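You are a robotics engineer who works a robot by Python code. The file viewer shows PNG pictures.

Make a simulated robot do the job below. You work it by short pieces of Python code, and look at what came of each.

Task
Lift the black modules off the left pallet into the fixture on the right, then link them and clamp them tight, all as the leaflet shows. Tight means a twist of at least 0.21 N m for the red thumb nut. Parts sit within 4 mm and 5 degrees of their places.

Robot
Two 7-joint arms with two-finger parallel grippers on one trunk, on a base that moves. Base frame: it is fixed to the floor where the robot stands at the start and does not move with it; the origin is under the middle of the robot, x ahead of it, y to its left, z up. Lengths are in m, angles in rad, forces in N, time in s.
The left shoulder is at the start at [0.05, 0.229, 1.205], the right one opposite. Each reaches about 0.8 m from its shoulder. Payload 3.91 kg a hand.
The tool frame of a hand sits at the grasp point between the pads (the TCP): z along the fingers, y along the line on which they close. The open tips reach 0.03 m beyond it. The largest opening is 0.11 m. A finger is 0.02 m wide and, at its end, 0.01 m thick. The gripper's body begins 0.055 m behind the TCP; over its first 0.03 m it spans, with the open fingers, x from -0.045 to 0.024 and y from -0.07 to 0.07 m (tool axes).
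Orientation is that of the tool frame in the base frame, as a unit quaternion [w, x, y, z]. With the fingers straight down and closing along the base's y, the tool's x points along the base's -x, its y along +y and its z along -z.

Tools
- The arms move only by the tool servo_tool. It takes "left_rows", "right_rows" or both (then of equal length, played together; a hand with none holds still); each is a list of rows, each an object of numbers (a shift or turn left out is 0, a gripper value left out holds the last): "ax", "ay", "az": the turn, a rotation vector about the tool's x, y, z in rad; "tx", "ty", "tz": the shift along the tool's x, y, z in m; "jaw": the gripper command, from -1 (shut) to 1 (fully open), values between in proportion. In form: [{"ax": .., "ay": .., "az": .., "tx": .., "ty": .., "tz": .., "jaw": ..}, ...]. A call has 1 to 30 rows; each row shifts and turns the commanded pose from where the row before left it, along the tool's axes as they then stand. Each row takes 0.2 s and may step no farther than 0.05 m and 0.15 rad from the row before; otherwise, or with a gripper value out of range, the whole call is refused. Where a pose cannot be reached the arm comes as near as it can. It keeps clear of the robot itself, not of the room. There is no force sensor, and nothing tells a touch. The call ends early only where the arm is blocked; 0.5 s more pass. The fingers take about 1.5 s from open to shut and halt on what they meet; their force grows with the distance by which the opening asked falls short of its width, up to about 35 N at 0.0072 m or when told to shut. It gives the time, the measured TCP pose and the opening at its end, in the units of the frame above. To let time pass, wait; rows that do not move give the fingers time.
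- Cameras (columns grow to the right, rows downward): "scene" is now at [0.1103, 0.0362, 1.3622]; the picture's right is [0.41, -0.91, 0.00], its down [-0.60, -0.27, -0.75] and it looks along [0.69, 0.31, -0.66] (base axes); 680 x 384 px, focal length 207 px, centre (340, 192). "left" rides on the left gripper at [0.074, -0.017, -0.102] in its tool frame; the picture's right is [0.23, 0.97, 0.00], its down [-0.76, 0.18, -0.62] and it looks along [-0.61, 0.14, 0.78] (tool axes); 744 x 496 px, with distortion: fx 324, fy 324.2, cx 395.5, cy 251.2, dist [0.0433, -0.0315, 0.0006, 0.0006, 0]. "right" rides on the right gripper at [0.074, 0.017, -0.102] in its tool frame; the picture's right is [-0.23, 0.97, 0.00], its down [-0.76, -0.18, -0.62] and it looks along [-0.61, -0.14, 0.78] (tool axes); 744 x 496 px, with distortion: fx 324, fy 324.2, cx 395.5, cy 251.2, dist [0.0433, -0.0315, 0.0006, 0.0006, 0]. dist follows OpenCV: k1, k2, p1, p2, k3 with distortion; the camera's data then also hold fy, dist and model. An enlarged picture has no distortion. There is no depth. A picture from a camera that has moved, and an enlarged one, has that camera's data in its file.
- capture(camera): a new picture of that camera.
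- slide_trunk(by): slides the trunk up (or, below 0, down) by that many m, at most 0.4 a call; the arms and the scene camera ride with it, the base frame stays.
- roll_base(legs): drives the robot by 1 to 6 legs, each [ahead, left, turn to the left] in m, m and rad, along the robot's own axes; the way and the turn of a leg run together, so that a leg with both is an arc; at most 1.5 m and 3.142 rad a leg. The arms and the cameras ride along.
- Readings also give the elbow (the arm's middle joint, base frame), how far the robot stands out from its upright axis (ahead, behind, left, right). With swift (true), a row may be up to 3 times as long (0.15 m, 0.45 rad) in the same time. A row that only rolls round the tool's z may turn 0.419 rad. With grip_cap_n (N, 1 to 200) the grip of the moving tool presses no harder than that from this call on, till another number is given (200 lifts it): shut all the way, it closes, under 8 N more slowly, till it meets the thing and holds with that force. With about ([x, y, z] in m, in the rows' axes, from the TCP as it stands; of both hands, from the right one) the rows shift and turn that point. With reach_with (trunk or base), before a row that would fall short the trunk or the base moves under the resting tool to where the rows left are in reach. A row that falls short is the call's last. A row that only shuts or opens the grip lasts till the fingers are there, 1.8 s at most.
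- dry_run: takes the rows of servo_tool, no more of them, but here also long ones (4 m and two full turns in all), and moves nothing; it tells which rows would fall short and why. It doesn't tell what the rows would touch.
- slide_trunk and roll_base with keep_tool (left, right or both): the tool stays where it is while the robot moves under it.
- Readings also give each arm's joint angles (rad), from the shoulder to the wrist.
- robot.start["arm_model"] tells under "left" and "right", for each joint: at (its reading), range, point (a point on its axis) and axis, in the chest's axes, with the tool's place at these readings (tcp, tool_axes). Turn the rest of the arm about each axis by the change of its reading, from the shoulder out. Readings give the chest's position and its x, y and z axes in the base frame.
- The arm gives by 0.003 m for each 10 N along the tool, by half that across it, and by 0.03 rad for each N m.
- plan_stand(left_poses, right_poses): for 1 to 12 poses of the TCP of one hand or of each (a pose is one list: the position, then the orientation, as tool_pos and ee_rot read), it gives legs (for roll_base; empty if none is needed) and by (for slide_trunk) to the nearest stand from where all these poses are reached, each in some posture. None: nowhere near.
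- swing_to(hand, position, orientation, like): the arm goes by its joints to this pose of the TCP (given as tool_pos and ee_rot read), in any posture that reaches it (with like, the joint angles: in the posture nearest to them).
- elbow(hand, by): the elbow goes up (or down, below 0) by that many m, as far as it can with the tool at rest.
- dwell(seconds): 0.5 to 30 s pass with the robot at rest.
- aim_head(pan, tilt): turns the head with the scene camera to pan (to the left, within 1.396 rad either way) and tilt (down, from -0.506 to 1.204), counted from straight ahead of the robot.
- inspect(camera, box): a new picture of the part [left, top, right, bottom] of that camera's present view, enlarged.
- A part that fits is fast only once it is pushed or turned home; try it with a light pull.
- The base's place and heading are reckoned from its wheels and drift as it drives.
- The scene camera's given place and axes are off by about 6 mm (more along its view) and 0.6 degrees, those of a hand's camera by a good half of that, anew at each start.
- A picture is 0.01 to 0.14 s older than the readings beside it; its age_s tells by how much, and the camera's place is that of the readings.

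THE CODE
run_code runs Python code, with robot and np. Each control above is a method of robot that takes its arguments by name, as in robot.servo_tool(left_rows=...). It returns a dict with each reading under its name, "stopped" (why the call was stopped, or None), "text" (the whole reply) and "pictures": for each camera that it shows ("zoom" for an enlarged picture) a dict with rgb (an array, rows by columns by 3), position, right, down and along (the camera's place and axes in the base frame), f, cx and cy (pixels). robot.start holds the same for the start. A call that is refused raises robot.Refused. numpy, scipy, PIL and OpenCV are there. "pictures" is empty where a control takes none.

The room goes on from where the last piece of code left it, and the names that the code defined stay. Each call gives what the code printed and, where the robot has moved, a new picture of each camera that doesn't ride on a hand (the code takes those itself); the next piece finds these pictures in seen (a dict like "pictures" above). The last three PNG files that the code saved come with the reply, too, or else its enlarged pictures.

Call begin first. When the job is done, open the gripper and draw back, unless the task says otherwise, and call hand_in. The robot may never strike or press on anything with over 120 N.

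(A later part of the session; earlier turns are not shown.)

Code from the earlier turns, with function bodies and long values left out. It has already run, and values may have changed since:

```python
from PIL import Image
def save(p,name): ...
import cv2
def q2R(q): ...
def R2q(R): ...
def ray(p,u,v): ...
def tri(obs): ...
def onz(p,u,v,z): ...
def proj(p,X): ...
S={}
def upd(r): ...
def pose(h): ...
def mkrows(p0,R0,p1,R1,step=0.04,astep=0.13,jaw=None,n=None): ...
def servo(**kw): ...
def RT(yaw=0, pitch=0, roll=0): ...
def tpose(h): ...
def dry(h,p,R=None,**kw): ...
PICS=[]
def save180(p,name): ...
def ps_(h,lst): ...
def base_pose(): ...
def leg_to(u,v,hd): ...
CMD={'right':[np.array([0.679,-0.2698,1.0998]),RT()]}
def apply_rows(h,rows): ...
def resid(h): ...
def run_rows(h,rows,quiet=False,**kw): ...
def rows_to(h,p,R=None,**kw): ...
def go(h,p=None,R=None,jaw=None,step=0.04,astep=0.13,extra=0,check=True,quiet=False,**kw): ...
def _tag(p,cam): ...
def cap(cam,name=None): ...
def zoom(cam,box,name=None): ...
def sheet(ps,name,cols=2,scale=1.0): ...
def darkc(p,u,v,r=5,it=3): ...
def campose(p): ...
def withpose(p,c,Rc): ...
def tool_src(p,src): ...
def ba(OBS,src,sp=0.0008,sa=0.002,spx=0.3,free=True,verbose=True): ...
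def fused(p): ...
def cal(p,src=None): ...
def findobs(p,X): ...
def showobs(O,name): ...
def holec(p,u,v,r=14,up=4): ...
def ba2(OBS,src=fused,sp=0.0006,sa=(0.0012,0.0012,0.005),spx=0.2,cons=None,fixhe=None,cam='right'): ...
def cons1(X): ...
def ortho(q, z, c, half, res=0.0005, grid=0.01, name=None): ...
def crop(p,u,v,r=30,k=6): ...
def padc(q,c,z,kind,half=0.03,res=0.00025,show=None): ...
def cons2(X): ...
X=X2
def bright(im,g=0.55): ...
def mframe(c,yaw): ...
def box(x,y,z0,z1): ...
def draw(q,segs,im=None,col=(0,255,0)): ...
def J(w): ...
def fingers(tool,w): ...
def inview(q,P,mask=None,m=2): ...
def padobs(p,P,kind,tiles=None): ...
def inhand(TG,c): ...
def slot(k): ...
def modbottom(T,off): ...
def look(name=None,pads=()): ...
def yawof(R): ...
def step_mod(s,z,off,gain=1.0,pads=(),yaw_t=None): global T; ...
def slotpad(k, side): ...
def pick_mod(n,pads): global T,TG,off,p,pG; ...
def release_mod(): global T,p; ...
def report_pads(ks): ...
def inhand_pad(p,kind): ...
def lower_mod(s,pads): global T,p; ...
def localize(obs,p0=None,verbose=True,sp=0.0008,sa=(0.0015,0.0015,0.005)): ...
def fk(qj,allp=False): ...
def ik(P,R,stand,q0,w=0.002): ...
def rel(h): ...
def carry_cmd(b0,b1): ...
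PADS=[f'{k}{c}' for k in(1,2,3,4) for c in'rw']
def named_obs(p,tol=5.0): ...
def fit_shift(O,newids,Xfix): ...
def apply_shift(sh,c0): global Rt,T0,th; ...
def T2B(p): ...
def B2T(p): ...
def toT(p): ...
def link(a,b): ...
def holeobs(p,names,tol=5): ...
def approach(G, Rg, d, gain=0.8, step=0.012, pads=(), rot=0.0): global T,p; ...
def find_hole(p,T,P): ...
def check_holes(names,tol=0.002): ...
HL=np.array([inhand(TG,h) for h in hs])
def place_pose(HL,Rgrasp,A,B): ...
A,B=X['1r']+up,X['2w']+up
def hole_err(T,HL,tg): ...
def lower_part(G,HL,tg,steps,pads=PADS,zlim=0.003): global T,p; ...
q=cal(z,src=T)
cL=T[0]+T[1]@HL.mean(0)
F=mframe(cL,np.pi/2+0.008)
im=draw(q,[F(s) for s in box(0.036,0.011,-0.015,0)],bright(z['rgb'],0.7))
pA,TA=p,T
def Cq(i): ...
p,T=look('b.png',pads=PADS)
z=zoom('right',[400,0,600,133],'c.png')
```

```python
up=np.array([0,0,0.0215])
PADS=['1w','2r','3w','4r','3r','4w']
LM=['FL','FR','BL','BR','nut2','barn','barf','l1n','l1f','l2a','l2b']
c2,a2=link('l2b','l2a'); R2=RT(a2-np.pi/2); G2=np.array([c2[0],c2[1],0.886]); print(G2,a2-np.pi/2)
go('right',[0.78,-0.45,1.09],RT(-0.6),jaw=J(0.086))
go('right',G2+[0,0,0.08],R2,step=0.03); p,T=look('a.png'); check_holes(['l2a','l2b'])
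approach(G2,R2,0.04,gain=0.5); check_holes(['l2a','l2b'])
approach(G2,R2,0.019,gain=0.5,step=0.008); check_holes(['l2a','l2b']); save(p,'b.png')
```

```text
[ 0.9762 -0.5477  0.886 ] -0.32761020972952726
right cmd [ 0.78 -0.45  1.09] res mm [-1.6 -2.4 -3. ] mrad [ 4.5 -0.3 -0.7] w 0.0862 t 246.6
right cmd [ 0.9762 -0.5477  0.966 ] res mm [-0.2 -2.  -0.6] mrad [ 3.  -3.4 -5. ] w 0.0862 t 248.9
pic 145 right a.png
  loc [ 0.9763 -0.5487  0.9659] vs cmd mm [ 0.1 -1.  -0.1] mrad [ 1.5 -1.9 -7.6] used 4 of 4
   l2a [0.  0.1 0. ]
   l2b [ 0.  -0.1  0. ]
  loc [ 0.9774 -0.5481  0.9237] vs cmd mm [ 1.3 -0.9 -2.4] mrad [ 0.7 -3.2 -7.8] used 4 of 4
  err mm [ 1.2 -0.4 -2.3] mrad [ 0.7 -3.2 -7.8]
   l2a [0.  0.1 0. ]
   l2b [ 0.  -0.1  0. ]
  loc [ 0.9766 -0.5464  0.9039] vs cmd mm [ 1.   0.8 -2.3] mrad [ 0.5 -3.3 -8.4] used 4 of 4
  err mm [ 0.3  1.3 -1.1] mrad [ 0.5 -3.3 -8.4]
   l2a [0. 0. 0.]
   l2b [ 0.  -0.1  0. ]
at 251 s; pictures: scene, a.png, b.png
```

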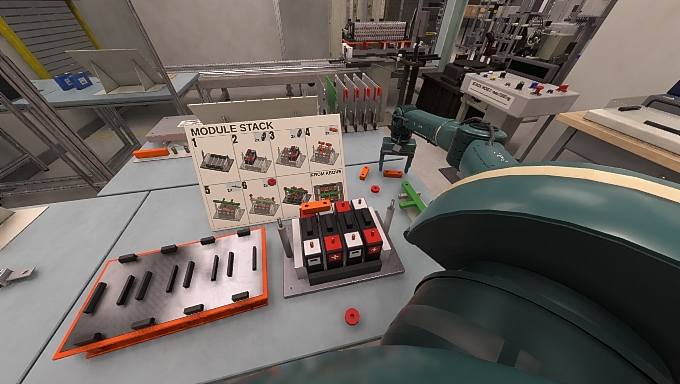

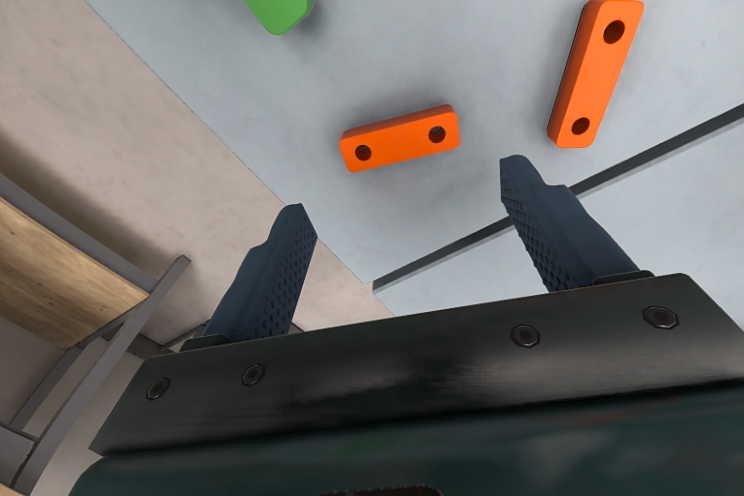

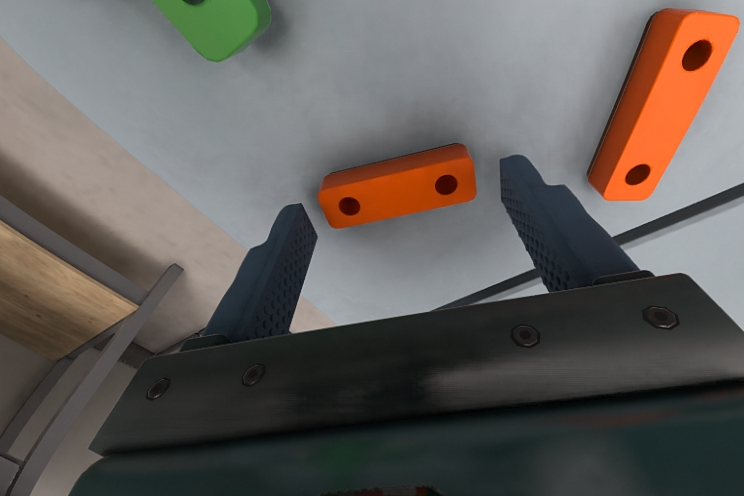

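```python
approach(G2,R2,0.0,gain=0.5,step=0.006); check_holes(['l2a','l2b'])
run_rows('right',[dict(jaw=-1),{},{}]); assert 0.068<S['right_grip_width']<0.074
LM=[n for n in LM if not n.startswith('l2')]
pG,TG=look()
hs=[find_hole(pG,TG,X[n]) for n in('l2a','l2b')]; print(hs,np.linalg.norm(hs[0]-hs[1]))
HL=np.array([inhand(TG,h) for h in hs]); print(HL)
go('right',CMD['right'][0]+[0,0,0.05],step=0.012)
p=cap('right'); slip=[find_hole(dict(pG,rgb=p['rgb']),TG,h)-h for h in hs]; print(slip); assert np.abs(slip).max()<0.001
A,B=X['2r']+up,X['3w']+up
G,Rg=place_pose(HL,TG[1],A,B); print(G)
go('right',[0.86,-0.48,1.09],RT(-0.2))
go('right',[0.72,-0.36,1.09],Rg)
go('right',[G[0],G[1],1.08],Rg)
go('right',G+[0,0,0.04],step=0.015)
p,T=look('a.png',pads=PADS); print(np.round(hole_err(T,HL,(A,B))*1e3,1))
print([find_hole(dict(pG,rgb=p['rgb']),TG,h)-h for h in hs])
```

```text
loc [ 0.9755 -0.548   0.8866] vs cmd mm [-0.3  0.2 -0.5] mrad [ 0.7 -3.5 -8.3] used 3 of 3
  err mm [-0.7 -0.3  0.6] mrad [ 0.7 -3.5 -8.3]
   l2a [0.  0.1 0. ]
   l2b [ 0.  -0.1  0. ]
right cmd [ 0.9757 -0.5481  0.8872] res mm [-0.5  1.9 -0.9] mrad [ 2.2 -5.2  5.1] w 0.0712 t 253.6
  loc [ 0.9756 -0.5481  0.8864] vs cmd mm [-0.1  0.1 -0.7] mrad [ 0.  -3.   1.3] used 1 of 1
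[array([ 0.984 , -0.5259,  0.8693]), array([ 0.9692, -0.5698,  0.8694])] 0.04623007909981119
[[-0.0008  0.0236  0.0172]
 [-0.0008 -0.0226  0.017 ]]
right cmd [ 0.9757 -0.5481  0.9372] res mm [ 2.3 -0.6 -0.4] mrad [ 2.2 -5.2  5.1] w 0.0712 t 255.1
[array([0., 0., 0.]), array([-0.,  0.,  0.])]
[ 0.6455 -0.273   1.003 ]
right cmd [ 0.86 -0.48  1.09] res mm [ 0.5 -2.4 -2. ] mrad [-1.3 -3.8 -4.1] w 0.0712 t 256.8
right cmd [ 0.72 -0.36  1.09] res mm [ 0.7  1.2 -4. ] mrad [ 3.6 -4.4 -1.8] w 0.0712 t 258.3
right cmd [ 0.6455 -0.273   1.08  ] res mm [-2.  -0.1 -1. ] mrad [ 2.1 -2.  -1.8] w 0.0712 t 259.5
right cmd [ 0.6455 -0.273   1.043 ] res mm [-1.5  1.2 -1.8] mrad [ 2.1 -2.  -1.8] w 0.0712 t 260.5
pic 151 right a.png
  loc [ 0.6452 -0.2732  1.0414] vs cmd mm [-0.3 -0.2 -1.7] mrad [ 1.6 -1.7 -2. ] used 5 of 6
[[-0.2 -0.3 38.3]
 [-0.3 -0.  38.3]]
[array([ 0.0001, -0.    ,  0.    ]), array([ 0., -0.,  0.])]
at 260 s; pictures: scene, a.png
```

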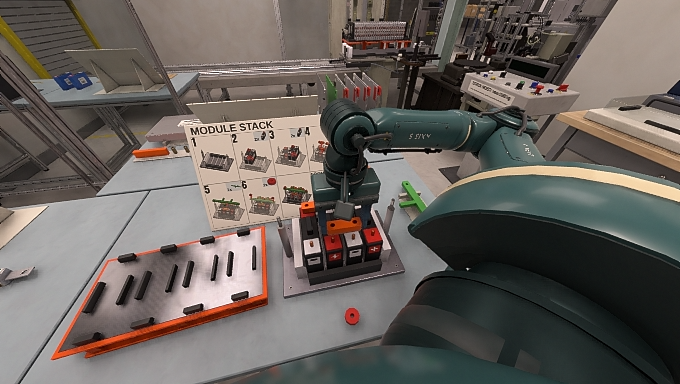

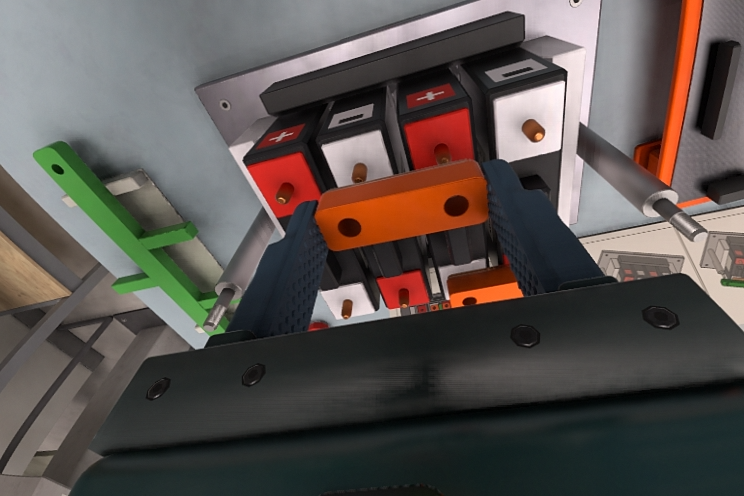

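```python
PADS=['1w','4r','3r','4w']
lower_part(G,HL,(A,B),[(0.021,0.4),(0.014,0.4),(0.008,0.3),(0.003,0.2),(0.0,0),(-0.002,0)],pads=PADS,zlim=0.0015)
save(p,'a.png'); z=zoom('scene',[300,215,390,266],'c.png')
```

```text
loc [ 0.6454 -0.2744  1.0227] vs cmd mm [-0.2 -1.5 -1.4] mrad [ 1.4 -2.2 -1.6] used 3 of 4
 dz 0.021 holes mm [[-0.0, -1.5, 19.6], [-0.1, -1.2, 19.6]] read [-1.8 -1.6 -2.4]
  loc [ 0.6459 -0.2729  1.0149] vs cmd mm [ 0.3 -0.5 -2.2] mrad [ 2.3 -2.7 -1.5] used 3 of 4
 dz 0.014 holes mm [[0.5, -0.0, 11.9], [0.5, 0.3, 11.8]] read [ 0.1  0.4 -1.8]
  loc [ 0.6461 -0.2727  1.0106] vs cmd mm [ 0.6 -0.2 -0.5] mrad [ 0.9 -1.8 -1.7] used 3 of 5
 dz 0.008 holes mm [[0.7, 0.2, 7.5], [0.6, 0.5, 7.5]] read [ 0.1  0.1 -1.1]
  loc [ 0.6466 -0.2733  1.0044] vs cmd mm [ 1.3 -0.8 -1.7] mrad [ 1.5 -3.5 -2. ] used 3 of 4
 dz 0.003 holes mm [[1.2, -0.4, 1.3], [1.1, -0.1, 1.3]] read [ 0.5 -0.5 -2.5]
  loc [ 0.6467 -0.2729  1.0023] vs cmd mm [ 1.4 -0.4 -0.7] mrad [ 0.6 -2.6 -1.9] used 3 of 4
 dz 0.0 holes mm [[1.3, -0.1, -0.7], [1.2, 0.2, -0.7]] read [ 1.6  0.9 -1. ]
  loc [ 0.6467 -0.273   1.0018] vs cmd mm [ 1.3 -0.5  0.8] mrad [-0.7 -3.4 -2.4] used 3 of 4
 dz -0.002 holes mm [[1.3, -0.2, -1.2], [1.2, 0.1, -1.2]] read [1.5 1.  1. ]
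pic 158 scene zoom c.png
at 265 s; pictures: scene, a.png, c.png
```

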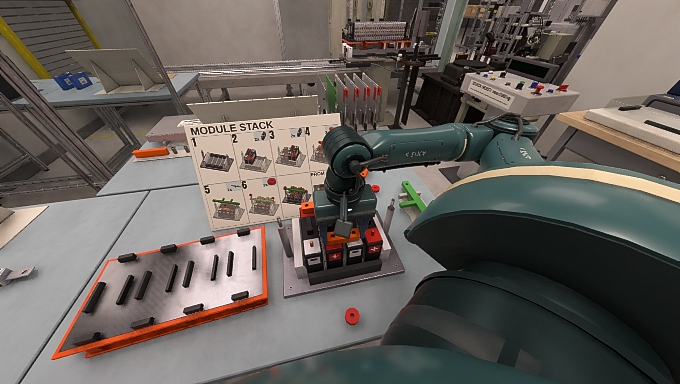

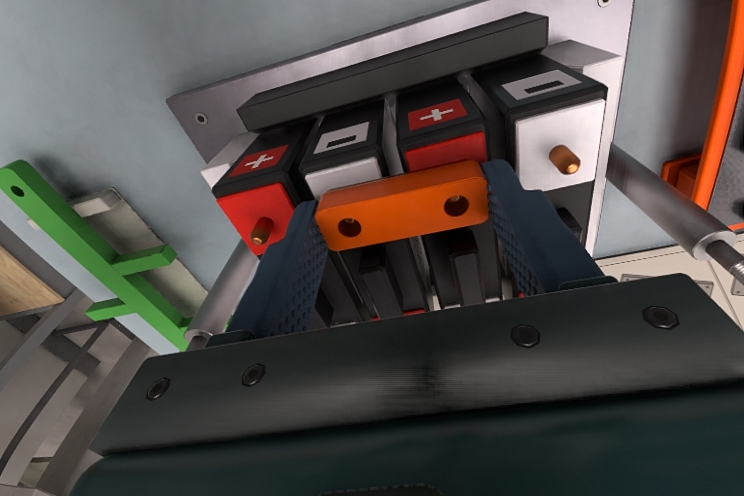

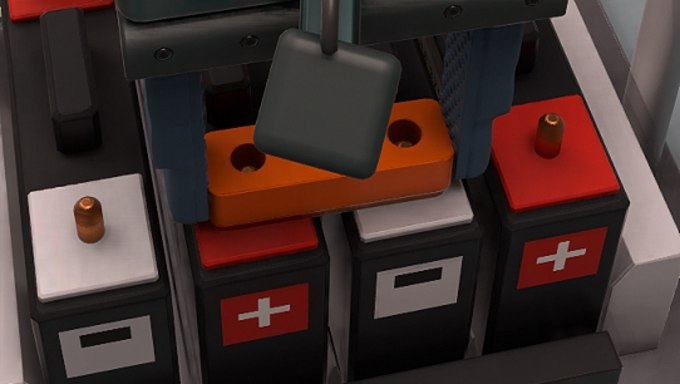

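```python
go('right',CMD['right'][0]+[0,0,0.001],quiet=True)
run_rows('right',[dict(jaw=J(0.080)),{}])
go('right',[CMD['right'][0][0],CMD['right'][0][1],1.085],step=0.012)
p,T=look('c.png',pads=PADS)
c1,a1=link('l1n','l1f'); R1=RT(a1); G1=np.array([c1[0],c1[1],0.886]); print(G1,a1)
go('right',[0.76,-0.42,1.09],RT(-0.3),jaw=J(0.040))
go('right',[0.90,-0.49,1.04],R1)
go('right',G1+[0,0,0.08],R1,step=0.03); p,T=look('a.png'); check_holes(['l1n','l1f'])
approach(G1,R1,0.04,gain=0.5); check_holes(['l1n','l1f'])
approach(G1,R1,0.019,gain=0.5,step=0.008); save(p,'b.png'); check_holes(['l1n','l1f'])
```

```text
right cmd [ 0.6453 -0.2725  1.002 ] res mm [-1.4  2.3 -2.9] mrad [-0.3 -3.5  0.2] w 0.0798 t 266.2
right cmd [ 0.6453 -0.2725  1.085 ] res mm [-1.1  3.  -0.8] mrad [-0.8 -5.4 -1.8] w 0.0798 t 268.2
pic 159 right c.png
  loc [ 0.6446 -0.2709  1.0843] vs cmd mm [-0.7  1.6 -0.7] mrad [ 0.5 -5.2 -1.5] used 5 of 6
[ 1.0057 -0.4407  0.886 ] -0.5758517652965033
right cmd [ 0.76 -0.42  1.09] res mm [-1.6  3.  -3.6] mrad [-0.7 -1.9 -2.6] w 0.0401 t 269.7
right cmd [ 0.9  -0.49  1.04] res mm [ 0.5 -1.2 -2.7] mrad [ 0.   0.  -0.8] w 0.0401 t 271.2
right cmd [ 1.0057 -0.4407  0.966 ] res mm [ 2.7 -0.7 -2.5] mrad [ 1.7 -1.  -0.8] w 0.0401 t 272.7
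pic 160 right a.png
  loc [ 1.0076 -0.4414  0.9643] vs cmd mm [ 1.9 -0.7 -1.7] mrad [ 1.9 -0.7 -3.4] used 4 of 4
   l1n [-0.2  0.1  0. ]
   l1f [0.1 0.1 0. ]
  loc [ 1.0055 -0.4403  0.9268] vs cmd mm [ 0.8  0.1 -0.1] mrad [ 1.2 -2.2 -3.1] used 4 of 4
  err mm [-0.1  0.4  0.8] mrad [ 1.2 -2.2 -3.1]
   l1n [-0.1  0.1  0. ]
   l1f [0.  0.1 0. ]
  loc [ 1.0056 -0.4408  0.906 ] vs cmd mm [ 0.4 -0.   1. ] mrad [ 0.4 -1.3 -4.4] used 3 of 3
  err mm [-0.1 -0.1  1. ] mrad [ 0.4 -1.3 -4.4]
   l1n [-0.1  0.   0. ]
   l1f [ 0.1 -0.   0. ]
at 275 s; pictures: scene, c.png, a.png, b.png
```

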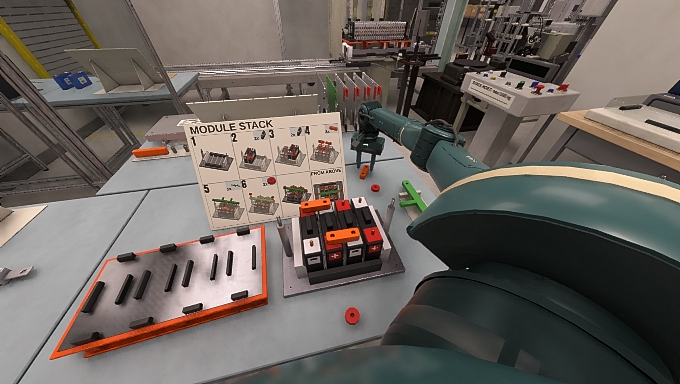

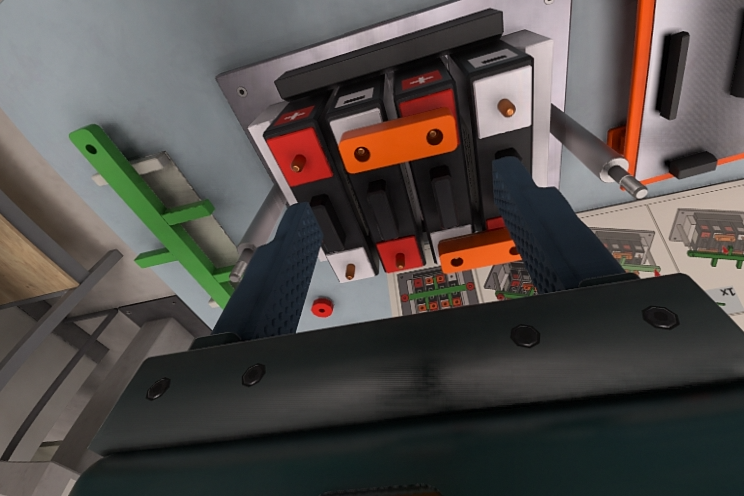

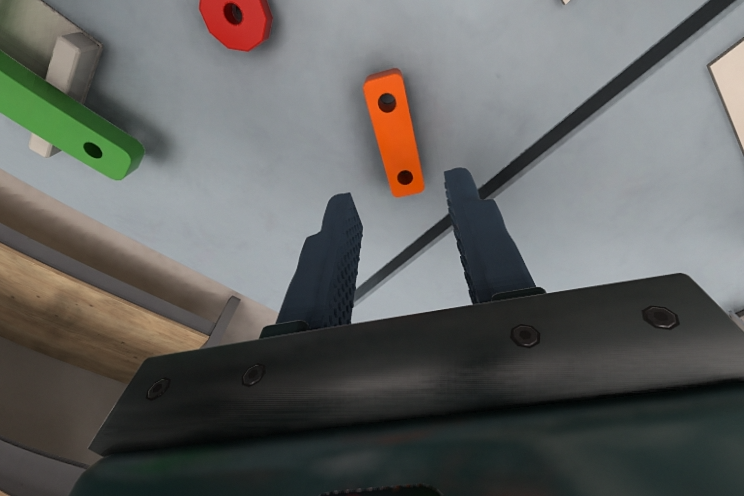

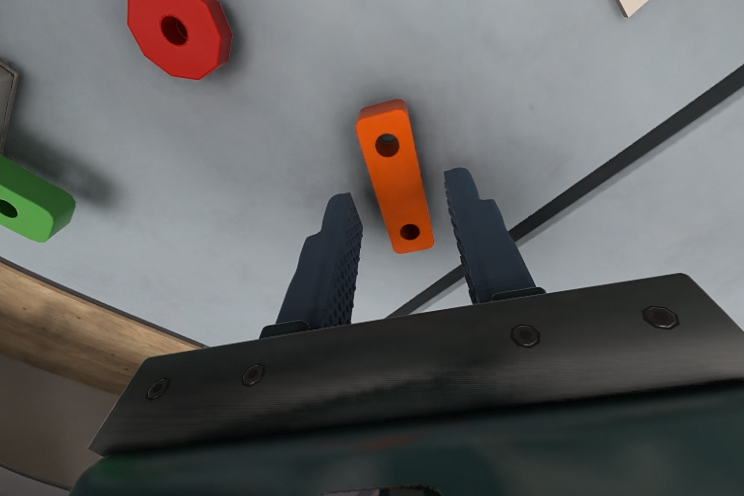

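```python
approach(G1,R1,0.0,gain=0.5,step=0.006); check_holes(['l1n','l1f'])
run_rows('right',[dict(jaw=-1),{},{}]); assert 0.018<S['right_grip_width']<0.024
LM=[n for n in LM if not n.startswith('l1')]
pG,TG=look('b.png')
hs=[find_hole(pG,TG,X[n]) for n in('l1n','l1f')]; print(hs,np.linalg.norm(hs[0]-hs[1]))
HL=np.array([inhand(TG,h) for h in hs]); print(HL)
go('right',CMD['right'][0]+[0,0,0.05],step=0.012)
p=cap('right'); slip=[find_hole(dict(pG,rgb=p['rgb']),TG,h)-h for h in hs]; print(slip); assert np.abs(slip).max()<0.001
up=np.array([0,0,0.0208])
A,B=X['3r']+up,X['4w']+up
G,Rg=place_pose(HL,TG[1],A,B); print(G)
go('right',[0.90,-0.49,1.04],RT(-0.6))
go('right',[0.77,-0.45,1.09],RT(-0.9))
go('right',[0.745,-0.38,1.09],Rg)
go('right',[G[0],G[1],1.08],Rg)
go('right',G+[0,0,0.04],step=0.015)
PADS=['1w','4r','3r','4w']
p,T=look('a.png',pads=PADS); print(np.round(hole_err(T,HL,(A,B))*1e3,1))
print([find_hole(dict(pG,rgb=p['rgb']),TG,h)-h for h in hs])
```

```text
loc [ 1.006  -0.4405  0.8856] vs cmd mm [0.5 0.2 0.1] mrad [ 0.9 -0.9 -3.7] used 3 of 3
  err mm [ 0.3  0.2 -0.4] mrad [ 0.9 -0.9 -3.7]
   l1n [-0.1  0.   0. ]
   l1f [ 0.1 -0.   0. ]
right cmd [ 1.0055 -0.4407  0.8855] res mm [ 0.  -0.9  0.3] mrad [ 0.8 -2.7 -0.8] w 0.0211 t 277.3
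pic 164 right b.png
  loc [ 1.0057 -0.4408  0.8857] vs cmd mm [ 0.2 -0.1  0.2] mrad [ 0.8 -1.4 -1.6] used 1 of 1
[array([ 0.9864, -0.4277,  0.8692]), array([ 1.0251, -0.4528,  0.8693])] 0.04615204438209638
[[ 0.0233  0.0004  0.0164]
 [-0.0228  0.0005  0.0164]]
right cmd [ 1.0055 -0.4407  0.9355] res mm [-0.5  0.9 -0.5] mrad [-1.9 -3.5 -0.8] w 0.0211 t 278.7
[array([ 0.0002, -0.0003,  0.    ]), array([0., 0., 0.])]
[ 0.7503 -0.3181  1.0016]
right cmd [ 0.9  -0.49  1.04] res mm [-0.4  1.3 -0.9] mrad [-4.5  0.3  1.2] w 0.0211 t 280.0
right cmd [ 0.77 -0.45  1.09] res mm [ 0.6 -4.  -2.1] mrad [-3.7 -4.7 -0.5] w 0.0211 t 281.2
right cmd [ 0.745 -0.38   1.09 ] res mm [ 0.2 -0.4  0.2] mrad [-7.1 -1.2  5.2] w 0.0211 t 282.8
right cmd [ 0.7503 -0.3181  1.08  ] res mm [ 0.9 -1.6 -1.2] mrad [-7.1 -1.2  5.2] w 0.0211 t 283.7
right cmd [ 0.7503 -0.3181  1.0416] res mm [ 2.1  0.8 -4.4] mrad [-5.  -4.6  6.2] w 0.0211 t 284.6
pic 166 right a.png
  loc [ 0.753  -0.3185  1.0383] vs cmd mm [ 2.7 -0.4 -3.3] mrad [-3.9 -2.7 -0.3] used 4 of 5
[[ 2.7 -0.3 36.5]
 [ 2.7 -0.6 36.9]]
[array([0., 0., 0.]), array([0., 0., 0.])]
at 285 s; pictures: scene, b.png, a.png
```

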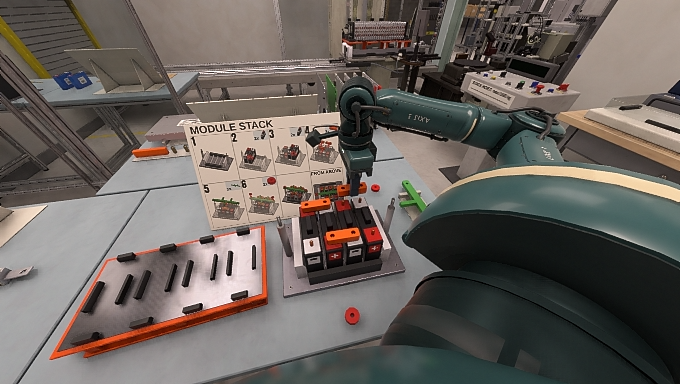

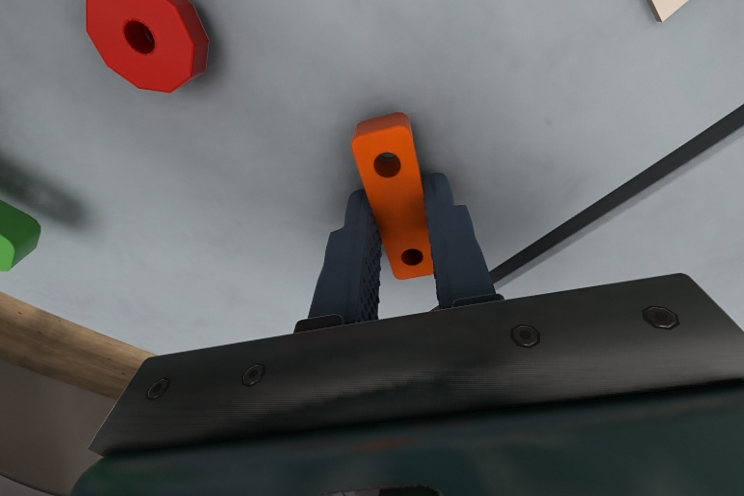

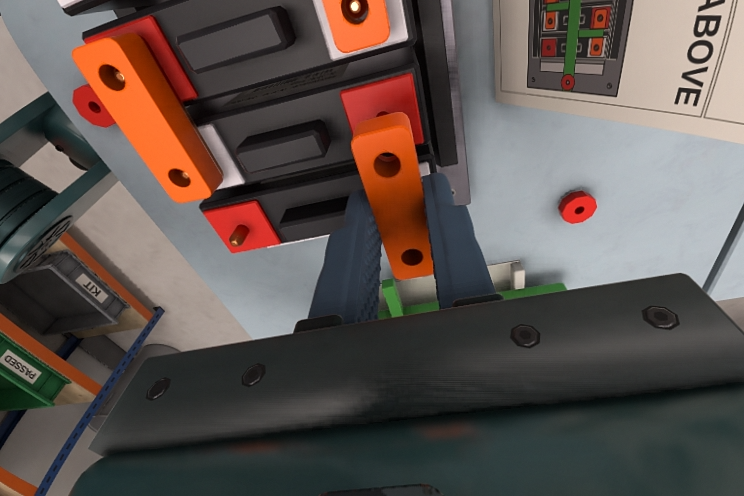

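```python
LM=['nut2']
PADS=['4r']
for n,P in(('fA',X['2r']+up),('fB',X['3w']+up)):
    # rim of the hole, from the view above after release
    print(n,find_hole(PICS[159],PICS[159]['T'],P),find_hole(p,T,P))
lower_part(G,HL,(A,B),[(0.030,0.8),(0.022,0.6)],pads=PADS,zlim=0.0015)
z=zoom('scene',[315,180,385,220],'c.png'); save(p,'a.png')
```

```text
fA [ 0.6472 -0.2485  0.9852] [ 0.6465 -0.2484  0.9852]
fB [ 0.6465 -0.2945  0.9852] [ 0.6455 -0.2948  0.9852]
  loc [ 0.7497 -0.3172  1.0296] vs cmd mm [ 1.6  0.6 -2.1] mrad [-2.8 -3.7 -0.5] used 2 of 2
 dz 0.03 holes mm [[-0.5, 1.0, 27.8], [-0.5, 0.7, 28.1]] read [-0.3 -0.2 -2.4]
  loc [ 0.7496 -0.3191  1.0233] vs cmd mm [ 1.2 -0.8 -0.4] mrad [-3.4 -2.9 -0.6] used 2 of 2
 dz 0.022 holes mm [[-0.6, -0.8, 21.4], [-0.6, -1.2, 21.8]] read [ 1.6 -1.8 -1.7]
pic 169 scene zoom c.png
at 286 s; pictures: scene, c.png, a.png
```

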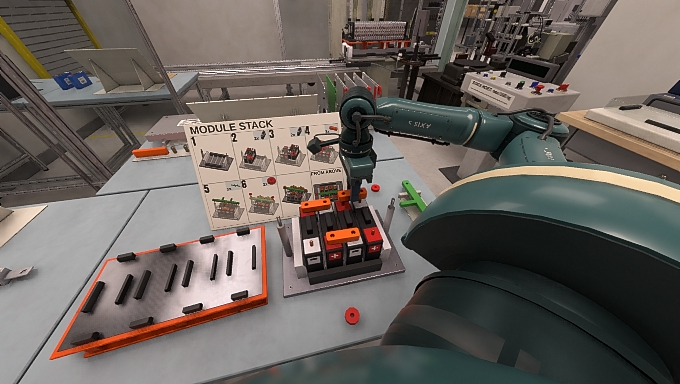

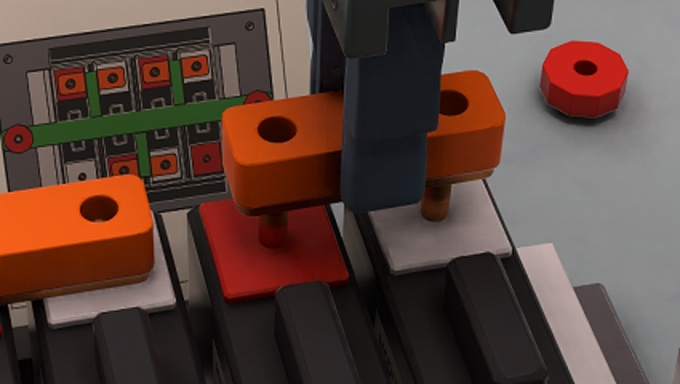

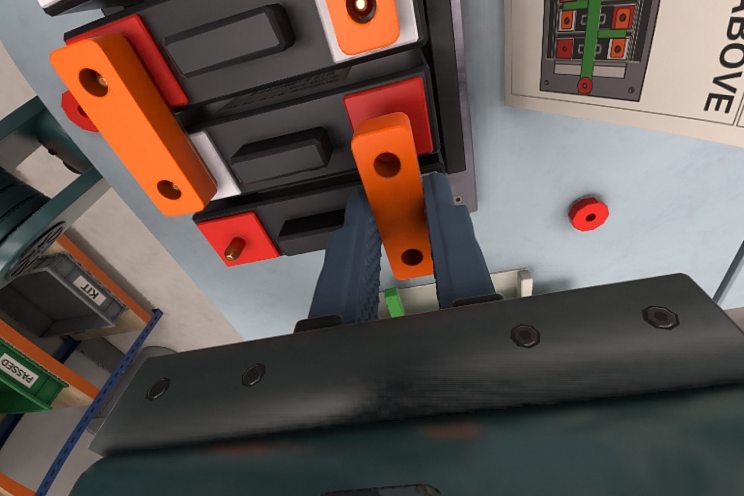

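```python
LM=['nut2','BR']
lower_part(G,HL,(A,B),[(0.014,0.5),(0.008,0.3),(0.003,0.2),(0.0,0),(-0.002,0)],pads=PADS,zlim=0.0015)
z=zoom('scene',[315,180,385,220],'c.png'); save(p,'a.png')
```

```text
loc [ 0.7498 -0.3175  1.0153] vs cmd mm [ 1.   0.2 -0.4] mrad [-3.  -3.4 -1.7] used 2 of 3
 dz 0.014 holes mm [[-0.4, 0.7, 13.5], [-0.5, 0.4, 13.8]] read [ 0.4  1.1 -1.1]
  loc [ 0.7507 -0.3176  1.0095] vs cmd mm [ 1.8  0.4 -0.1] mrad [-3.6 -2.7 -1.4] used 2 of 3
 dz 0.008 holes mm [[0.5, 0.7, 7.7], [0.4, 0.3, 8.0]] read [ 0.6  1.4 -0.8]
  loc [ 0.75   -0.3175  1.0039] vs cmd mm [ 1.3  0.5 -0.7] mrad [-3.6 -3.5 -0.1] used 2 of 3
 dz 0.003 holes mm [[-0.2, 0.7, 2.1], [-0.2, 0.4, 2.5]] read [-0.3  0.9 -1.6]
  loc [ 0.7503 -0.3176  1.0022] vs cmd mm [1.5 0.4 0.6] mrad [-3.8 -3.2 -0.9] used 2 of 2
 dz 0.0 holes mm [[0.1, 0.6, 0.4], [0.0, 0.3, 0.8]] read [1.2 1.1 0.1]
  loc [ 0.7499 -0.3177  1.0016] vs cmd mm [1.2 0.4 2. ] mrad [-2.6 -4.7  0.2] used 2 of 2
 dz -0.002 holes mm [[-0.3, 0.6, -0.2], [-0.3, 0.2, 0.2]] read [1.1 1.  2. ]
  held up
pic 175 scene zoom c.png
at 290 s; pictures: scene, c.png, a.png
```

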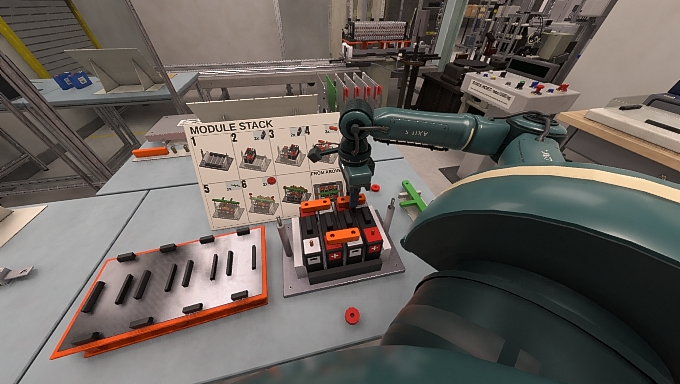

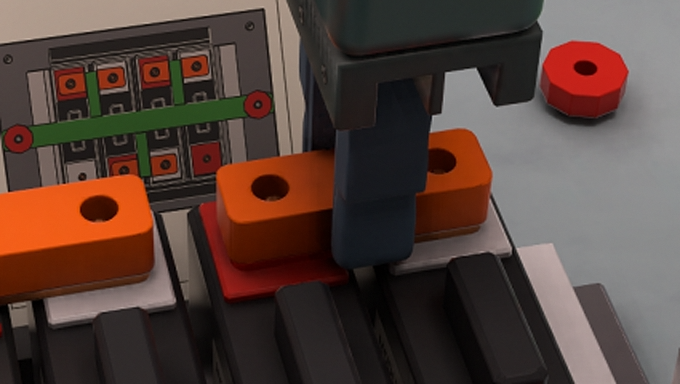

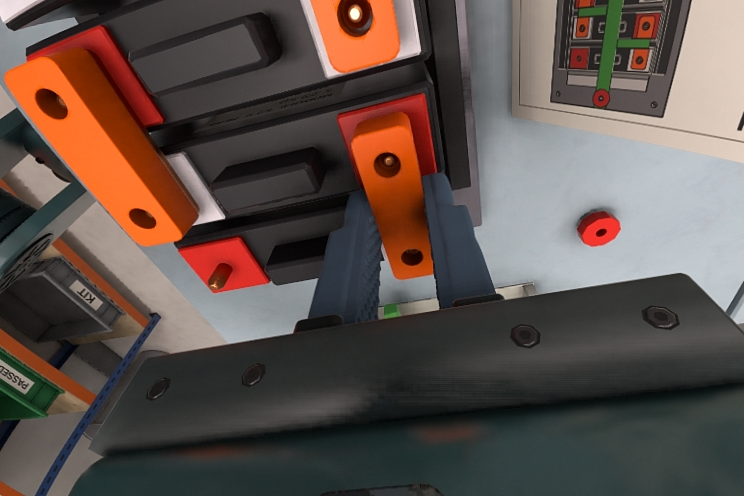

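```python
go('right',CMD['right'][0]+[0,0,0.001],quiet=True)
run_rows('right',[dict(jaw=J(0.030)),{}])
go('right',[CMD['right'][0][0],CMD['right'][0][1],1.085],step=0.012)
LM=['FL','FR','BL','BR','nut1','nut2','barn','barf']; PADS=['1w','4r']
go('right',[0.71,-0.42,1.09],RT(-1.57,0.0),jaw=1,extra=3)
p,T=look('a.png',pads=PADS); pB,TB=p,T
zs=zoom('scene',[370,185,420,235],'b.png')
zb=zoom('right',[200,150,520,330],'c.png')
```

```text
right cmd [ 0.7488 -0.3181  1.0006] res mm [ 0.5 -0.3 -1.1] mrad [-3.3 -3.5  6.2] w 0.0301 t 290.8
right cmd [ 0.7488 -0.3181  1.085 ] res mm [-1.3 -0.1 -0.8] mrad [-0.5 -4.1  5.2] w 0.0301 t 292.8
right cmd [ 0.71 -0.42  1.09] res mm [ 0.6  0.3 -1.2] mrad [0. 0. 5.] w 0.1093 t 294.2
pic 176 right a.png
  loc [ 0.711  -0.4192  1.0895] vs cmd mm [ 1.   0.8 -0.5] mrad [ 0.8 -0.6  1.1] used 4 of 4
pic 177 scene zoom b.png
pic 178 right zoom c.png
at 294 s; pictures: scene, a.png, b.png, c.png
```

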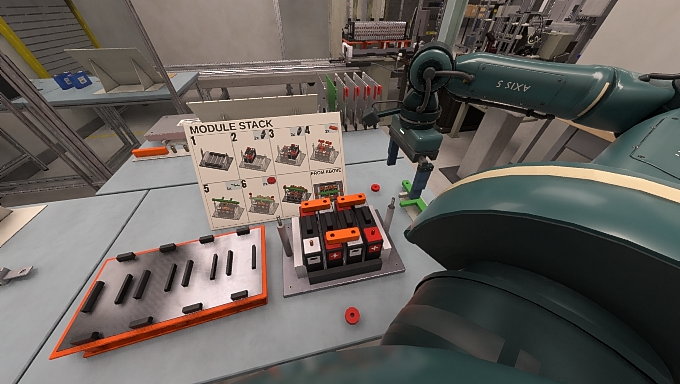

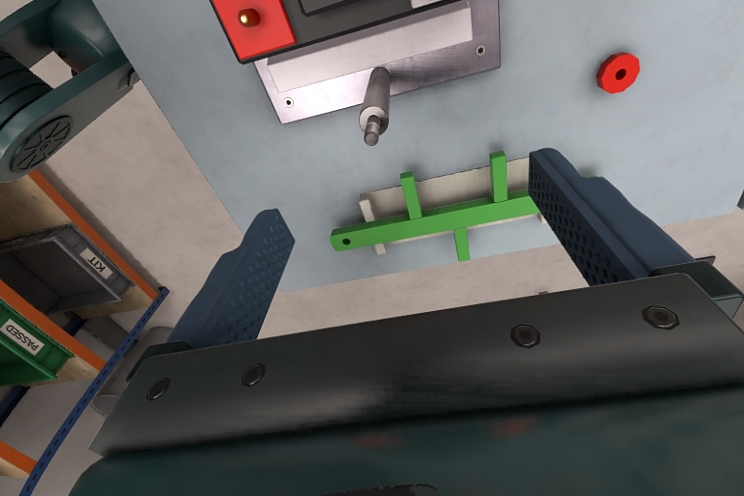

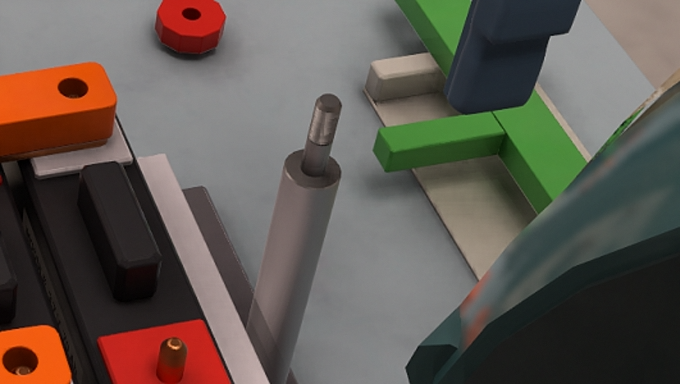

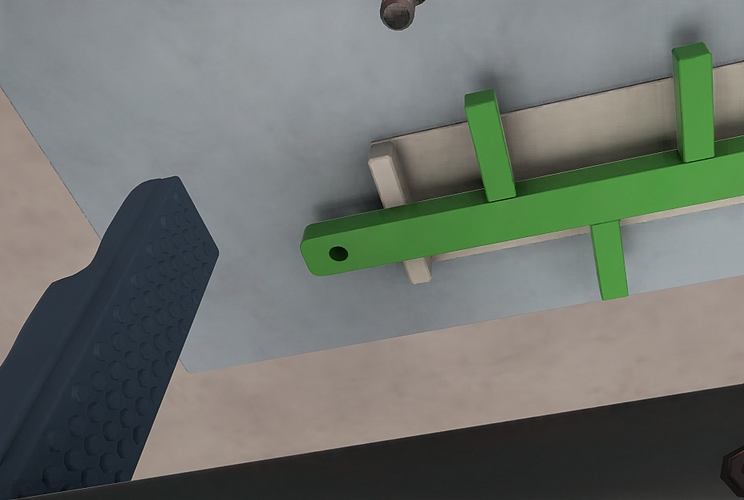

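```python
SR=np.array([0.6991,-0.4042,1.015]); SL=np.array([0.6981,-0.1402,1.015])
def zoom_at(P,T,half=0.02,name=None,cam='right'):
    base=cal(PICS[[i for i in range(len(PICS)) if PICS[i]['cam']==cam and 'dist' in PICS[i]][-1]],src=T)
    u,v=proj(base,P)[0]; r=max(62,half*324/np.linalg.norm(P-base['position']))
    u=np.clip(u,r,744-r); v=np.clip(v,r/1.5,496-r/1.5)
    z=zoom(cam,[u-r,v-r/1.5,u+r,v+r/1.5],name); z['T']=T
    return z
def tile(z,P,half=60,k=3):
    q=cal(z,src=z['T']); u,v=proj(q,P)[0]; t=crop(z,u,v,half,k); cv2.drawMarker(t,(half*k,half*k),(0,255,255),0,10,1); cv2.putText(t,f"{z['id']} {u:.0f},{v:.0f}",(40,2*half*k-8),0,0.5,(0,255,255),1); return t
def circ(P,r,n=24): 
    a=np.linspace(0,2*np.pi,n+1); pts=np.stack([P[0]+r*np.cos(a),P[1]+r*np.sin(a),P[2]+0*a],1); return [(pts[i],pts[i+1]) for i in range(n)]
ZR=[zoom_at(SR-[0,0,0.01],T)]; ZL=[]
for P,R,which in[([0.68,-0.37,1.08],RT(-0.2,0),'R'),([0.73,-0.40,1.09],RT(-0.1,-0.35),'R'),([0.69,-0.28,1.09],RT(-1.5,0),'R'),([0.70,-0.13,1.09],RT(-1.5,-0.1),'L'),([0.68,-0.17,1.09],RT(-0.1,0),'L')]:
    try: go('right',P,R)
    except Exception as e: print(e); continue
    p,T=look(pads=PADS)
    (ZR if which=='R' else ZL).append(zoom_at((SR if which=='R' else SL)-[0,0,0.01],T))
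ims=[]
for Z,Sx in((ZR,SR),(ZL,SL)):
    for z in Z:
        q=cal(z,src=z['T']); im=draw(q,circ(Sx,0.003)+circ(Sx-[0,0,0.03],0.009),None); ims.append(im)
sheet(ims,'a.png')
```

```text
right cmd [ 0.68 -0.37  1.08] res mm [ 0.2 -1.2 -3.5] mrad [-1.3 -3.8  1.9] w 0.1093 t 296.8
  loc [ 0.6802 -0.371   1.0781] vs cmd mm [ 0.2 -1.  -1.9] mrad [-0.3 -2.9  0.3] used 5 of 6
right cmd [ 0.73 -0.4   1.09] res mm [-1.1  1.  -1.1] mrad [2.5 2.4 4. ] w 0.1093 t 298.0
  loc [ 0.73   -0.4001  1.0883] vs cmd mm [ 0.  -0.1 -1.7] mrad [1.9 0.8 3.8] used 3 of 3
right cmd [ 0.69 -0.28  1.09] res mm [ 1.1  1.1 -3. ] mrad [ 0.6 -4.4  0.5] w 0.1093 t 300.8
  loc [ 0.6913 -0.2793  1.0883] vs cmd mm [ 1.3  0.7 -1.7] mrad [ 1.6 -2.3 12.6] used 3 of 4
right cmd [ 0.7  -0.13  1.09] res mm [-1.2  0.6 -4.8] mrad [-1.  -2.5 -0.6] w 0.1093 t 302.0
  loc [ 0.6991 -0.1301  1.0863] vs cmd mm [-0.9 -0.1 -3.7] mrad [-1.3 -1.8 -2.6] used 2 of 2
right cmd [ 0.68 -0.17  1.09] res mm [-0.5 -0.6 -1.5] mrad [-1.1 -3.9  3.2] w 0.1093 t 304.7
  loc [ 0.6798 -0.1706  1.0888] vs cmd mm [-0.2 -0.6 -1.2] mrad [ 1.5 -4.1  4.7] used 5 of 5
at 305 s; pictures: scene, a.png
```

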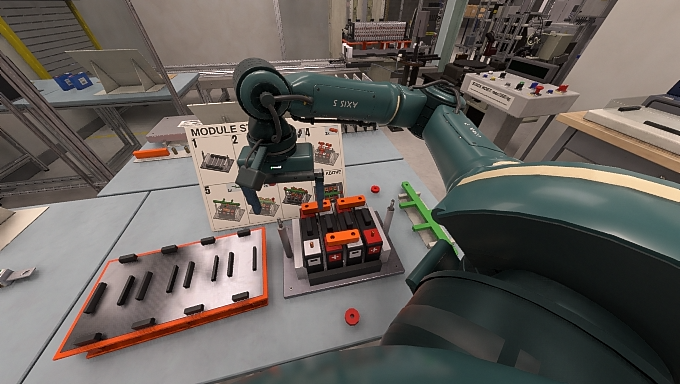

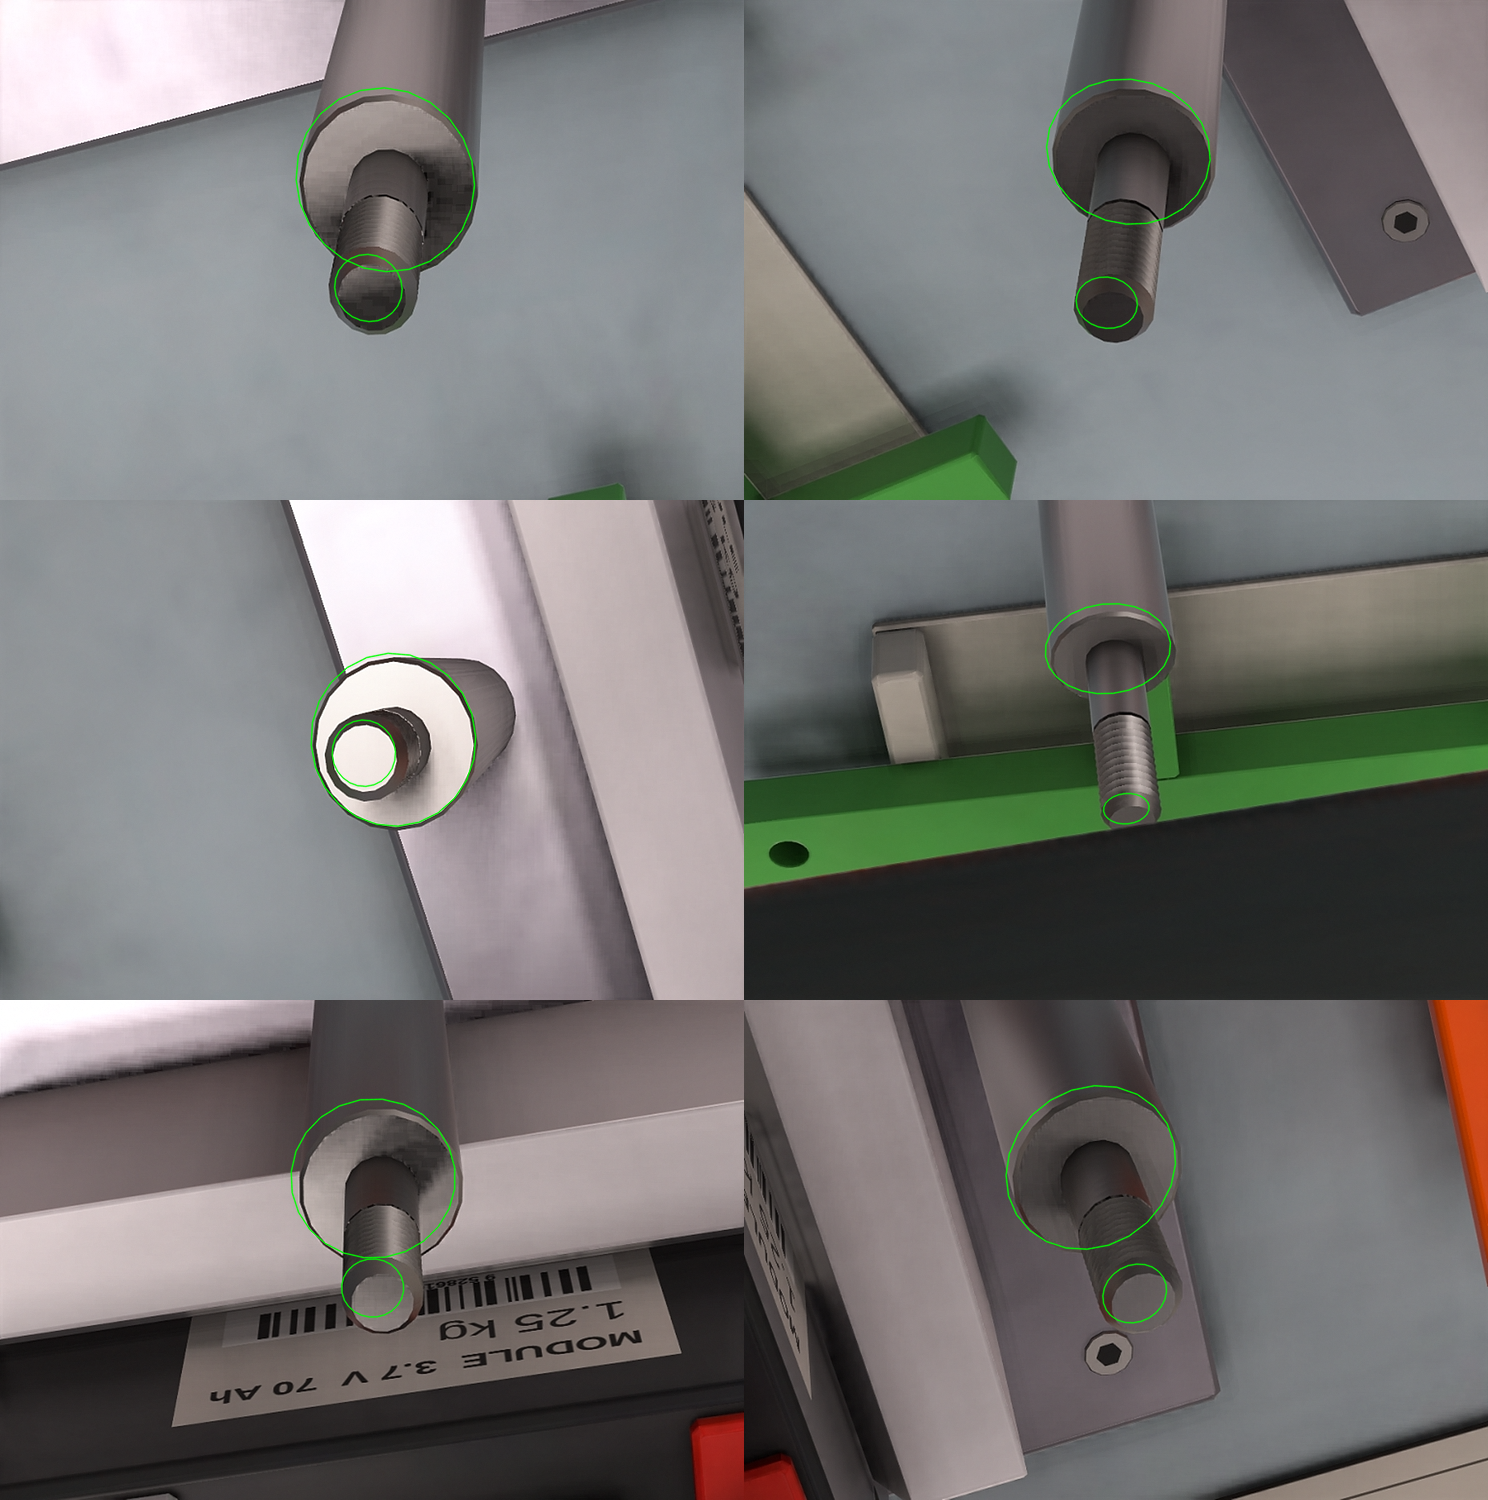

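```python
qs=[cal(z,src=z['T']) for z in ZR+ZL]
print(tri([(qs[0],371,297),(qs[1],369,316),(qs[2],364,256),(qs[3],384,317)]))
print(tri([(qs[0],390,183),(qs[1],389,156),(qs[2],395,243),(qs[3],369,160)]))
print(tri([(qs[4],380,301),(qs[5],395,297)]),tri([(qs[4],381,186),(qs[5],351,174)]))
cb,ab=link('barn','barf'); print(cb,ab)
go('right',[0.72,-0.42,1.09],RT(0.0),jaw=J(0.05))
go('right',[0.727,-0.557,1.06],RT(ab))
go('right',[0.727,-0.557,0.98],RT(ab),step=0.02)
p,T=look('a.png')
q=cal(p,src=T)
ortho(q,0.8839,(0.75,-0.557),(0.16,0.09),res=0.0004,grid=0.02,name='b.png')
Image.fromarray(ortho(cal(zb,src=TB),0.8839,(0.69,-0.557),(0.10,0.09),res=0.00025,grid=0.01)).save('c.png')
```

```text
(array([ 0.6994, -0.4039,  1.017 ]), [0.0004, 0.0004, 0.0001, 0.0003])
(array([ 0.6995, -0.4039,  0.9868]), [0.0003, 0.0008, 0.0001, 0.0006])
(array([ 0.6983, -0.1404,  1.0165]), [0.0007, 0.0007]) (array([ 0.6987, -0.1402,  0.9861]), [0.0005, 0.0005])
[ 0.7496 -0.5573  0.8839] 0.0041646811718679564
right cmd [ 0.72 -0.42  1.09] res mm [ 1.4  0.7 -0.3] mrad [ 1.5 -2.4  5.2] w 0.05 t 306.5
right cmd [ 0.727 -0.557  1.06 ] res mm [1.2 0.8 0.7] mrad [-0.4 -2.   1. ] w 0.05 t 307.7
right cmd [ 0.727 -0.557  0.98 ] res mm [-1.8  2.2 -4. ] mrad [-0.  -0.  -1.4] w 0.05 t 308.9
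pic 190 right a.png
  loc [ 0.7271 -0.556   0.9782] vs cmd mm [ 0.1  1.  -1.8] mrad [-0.7 -0.3 -3.8] used 1 of 1
at 309 s; pictures: scene, a.png, b.png, c.png
```

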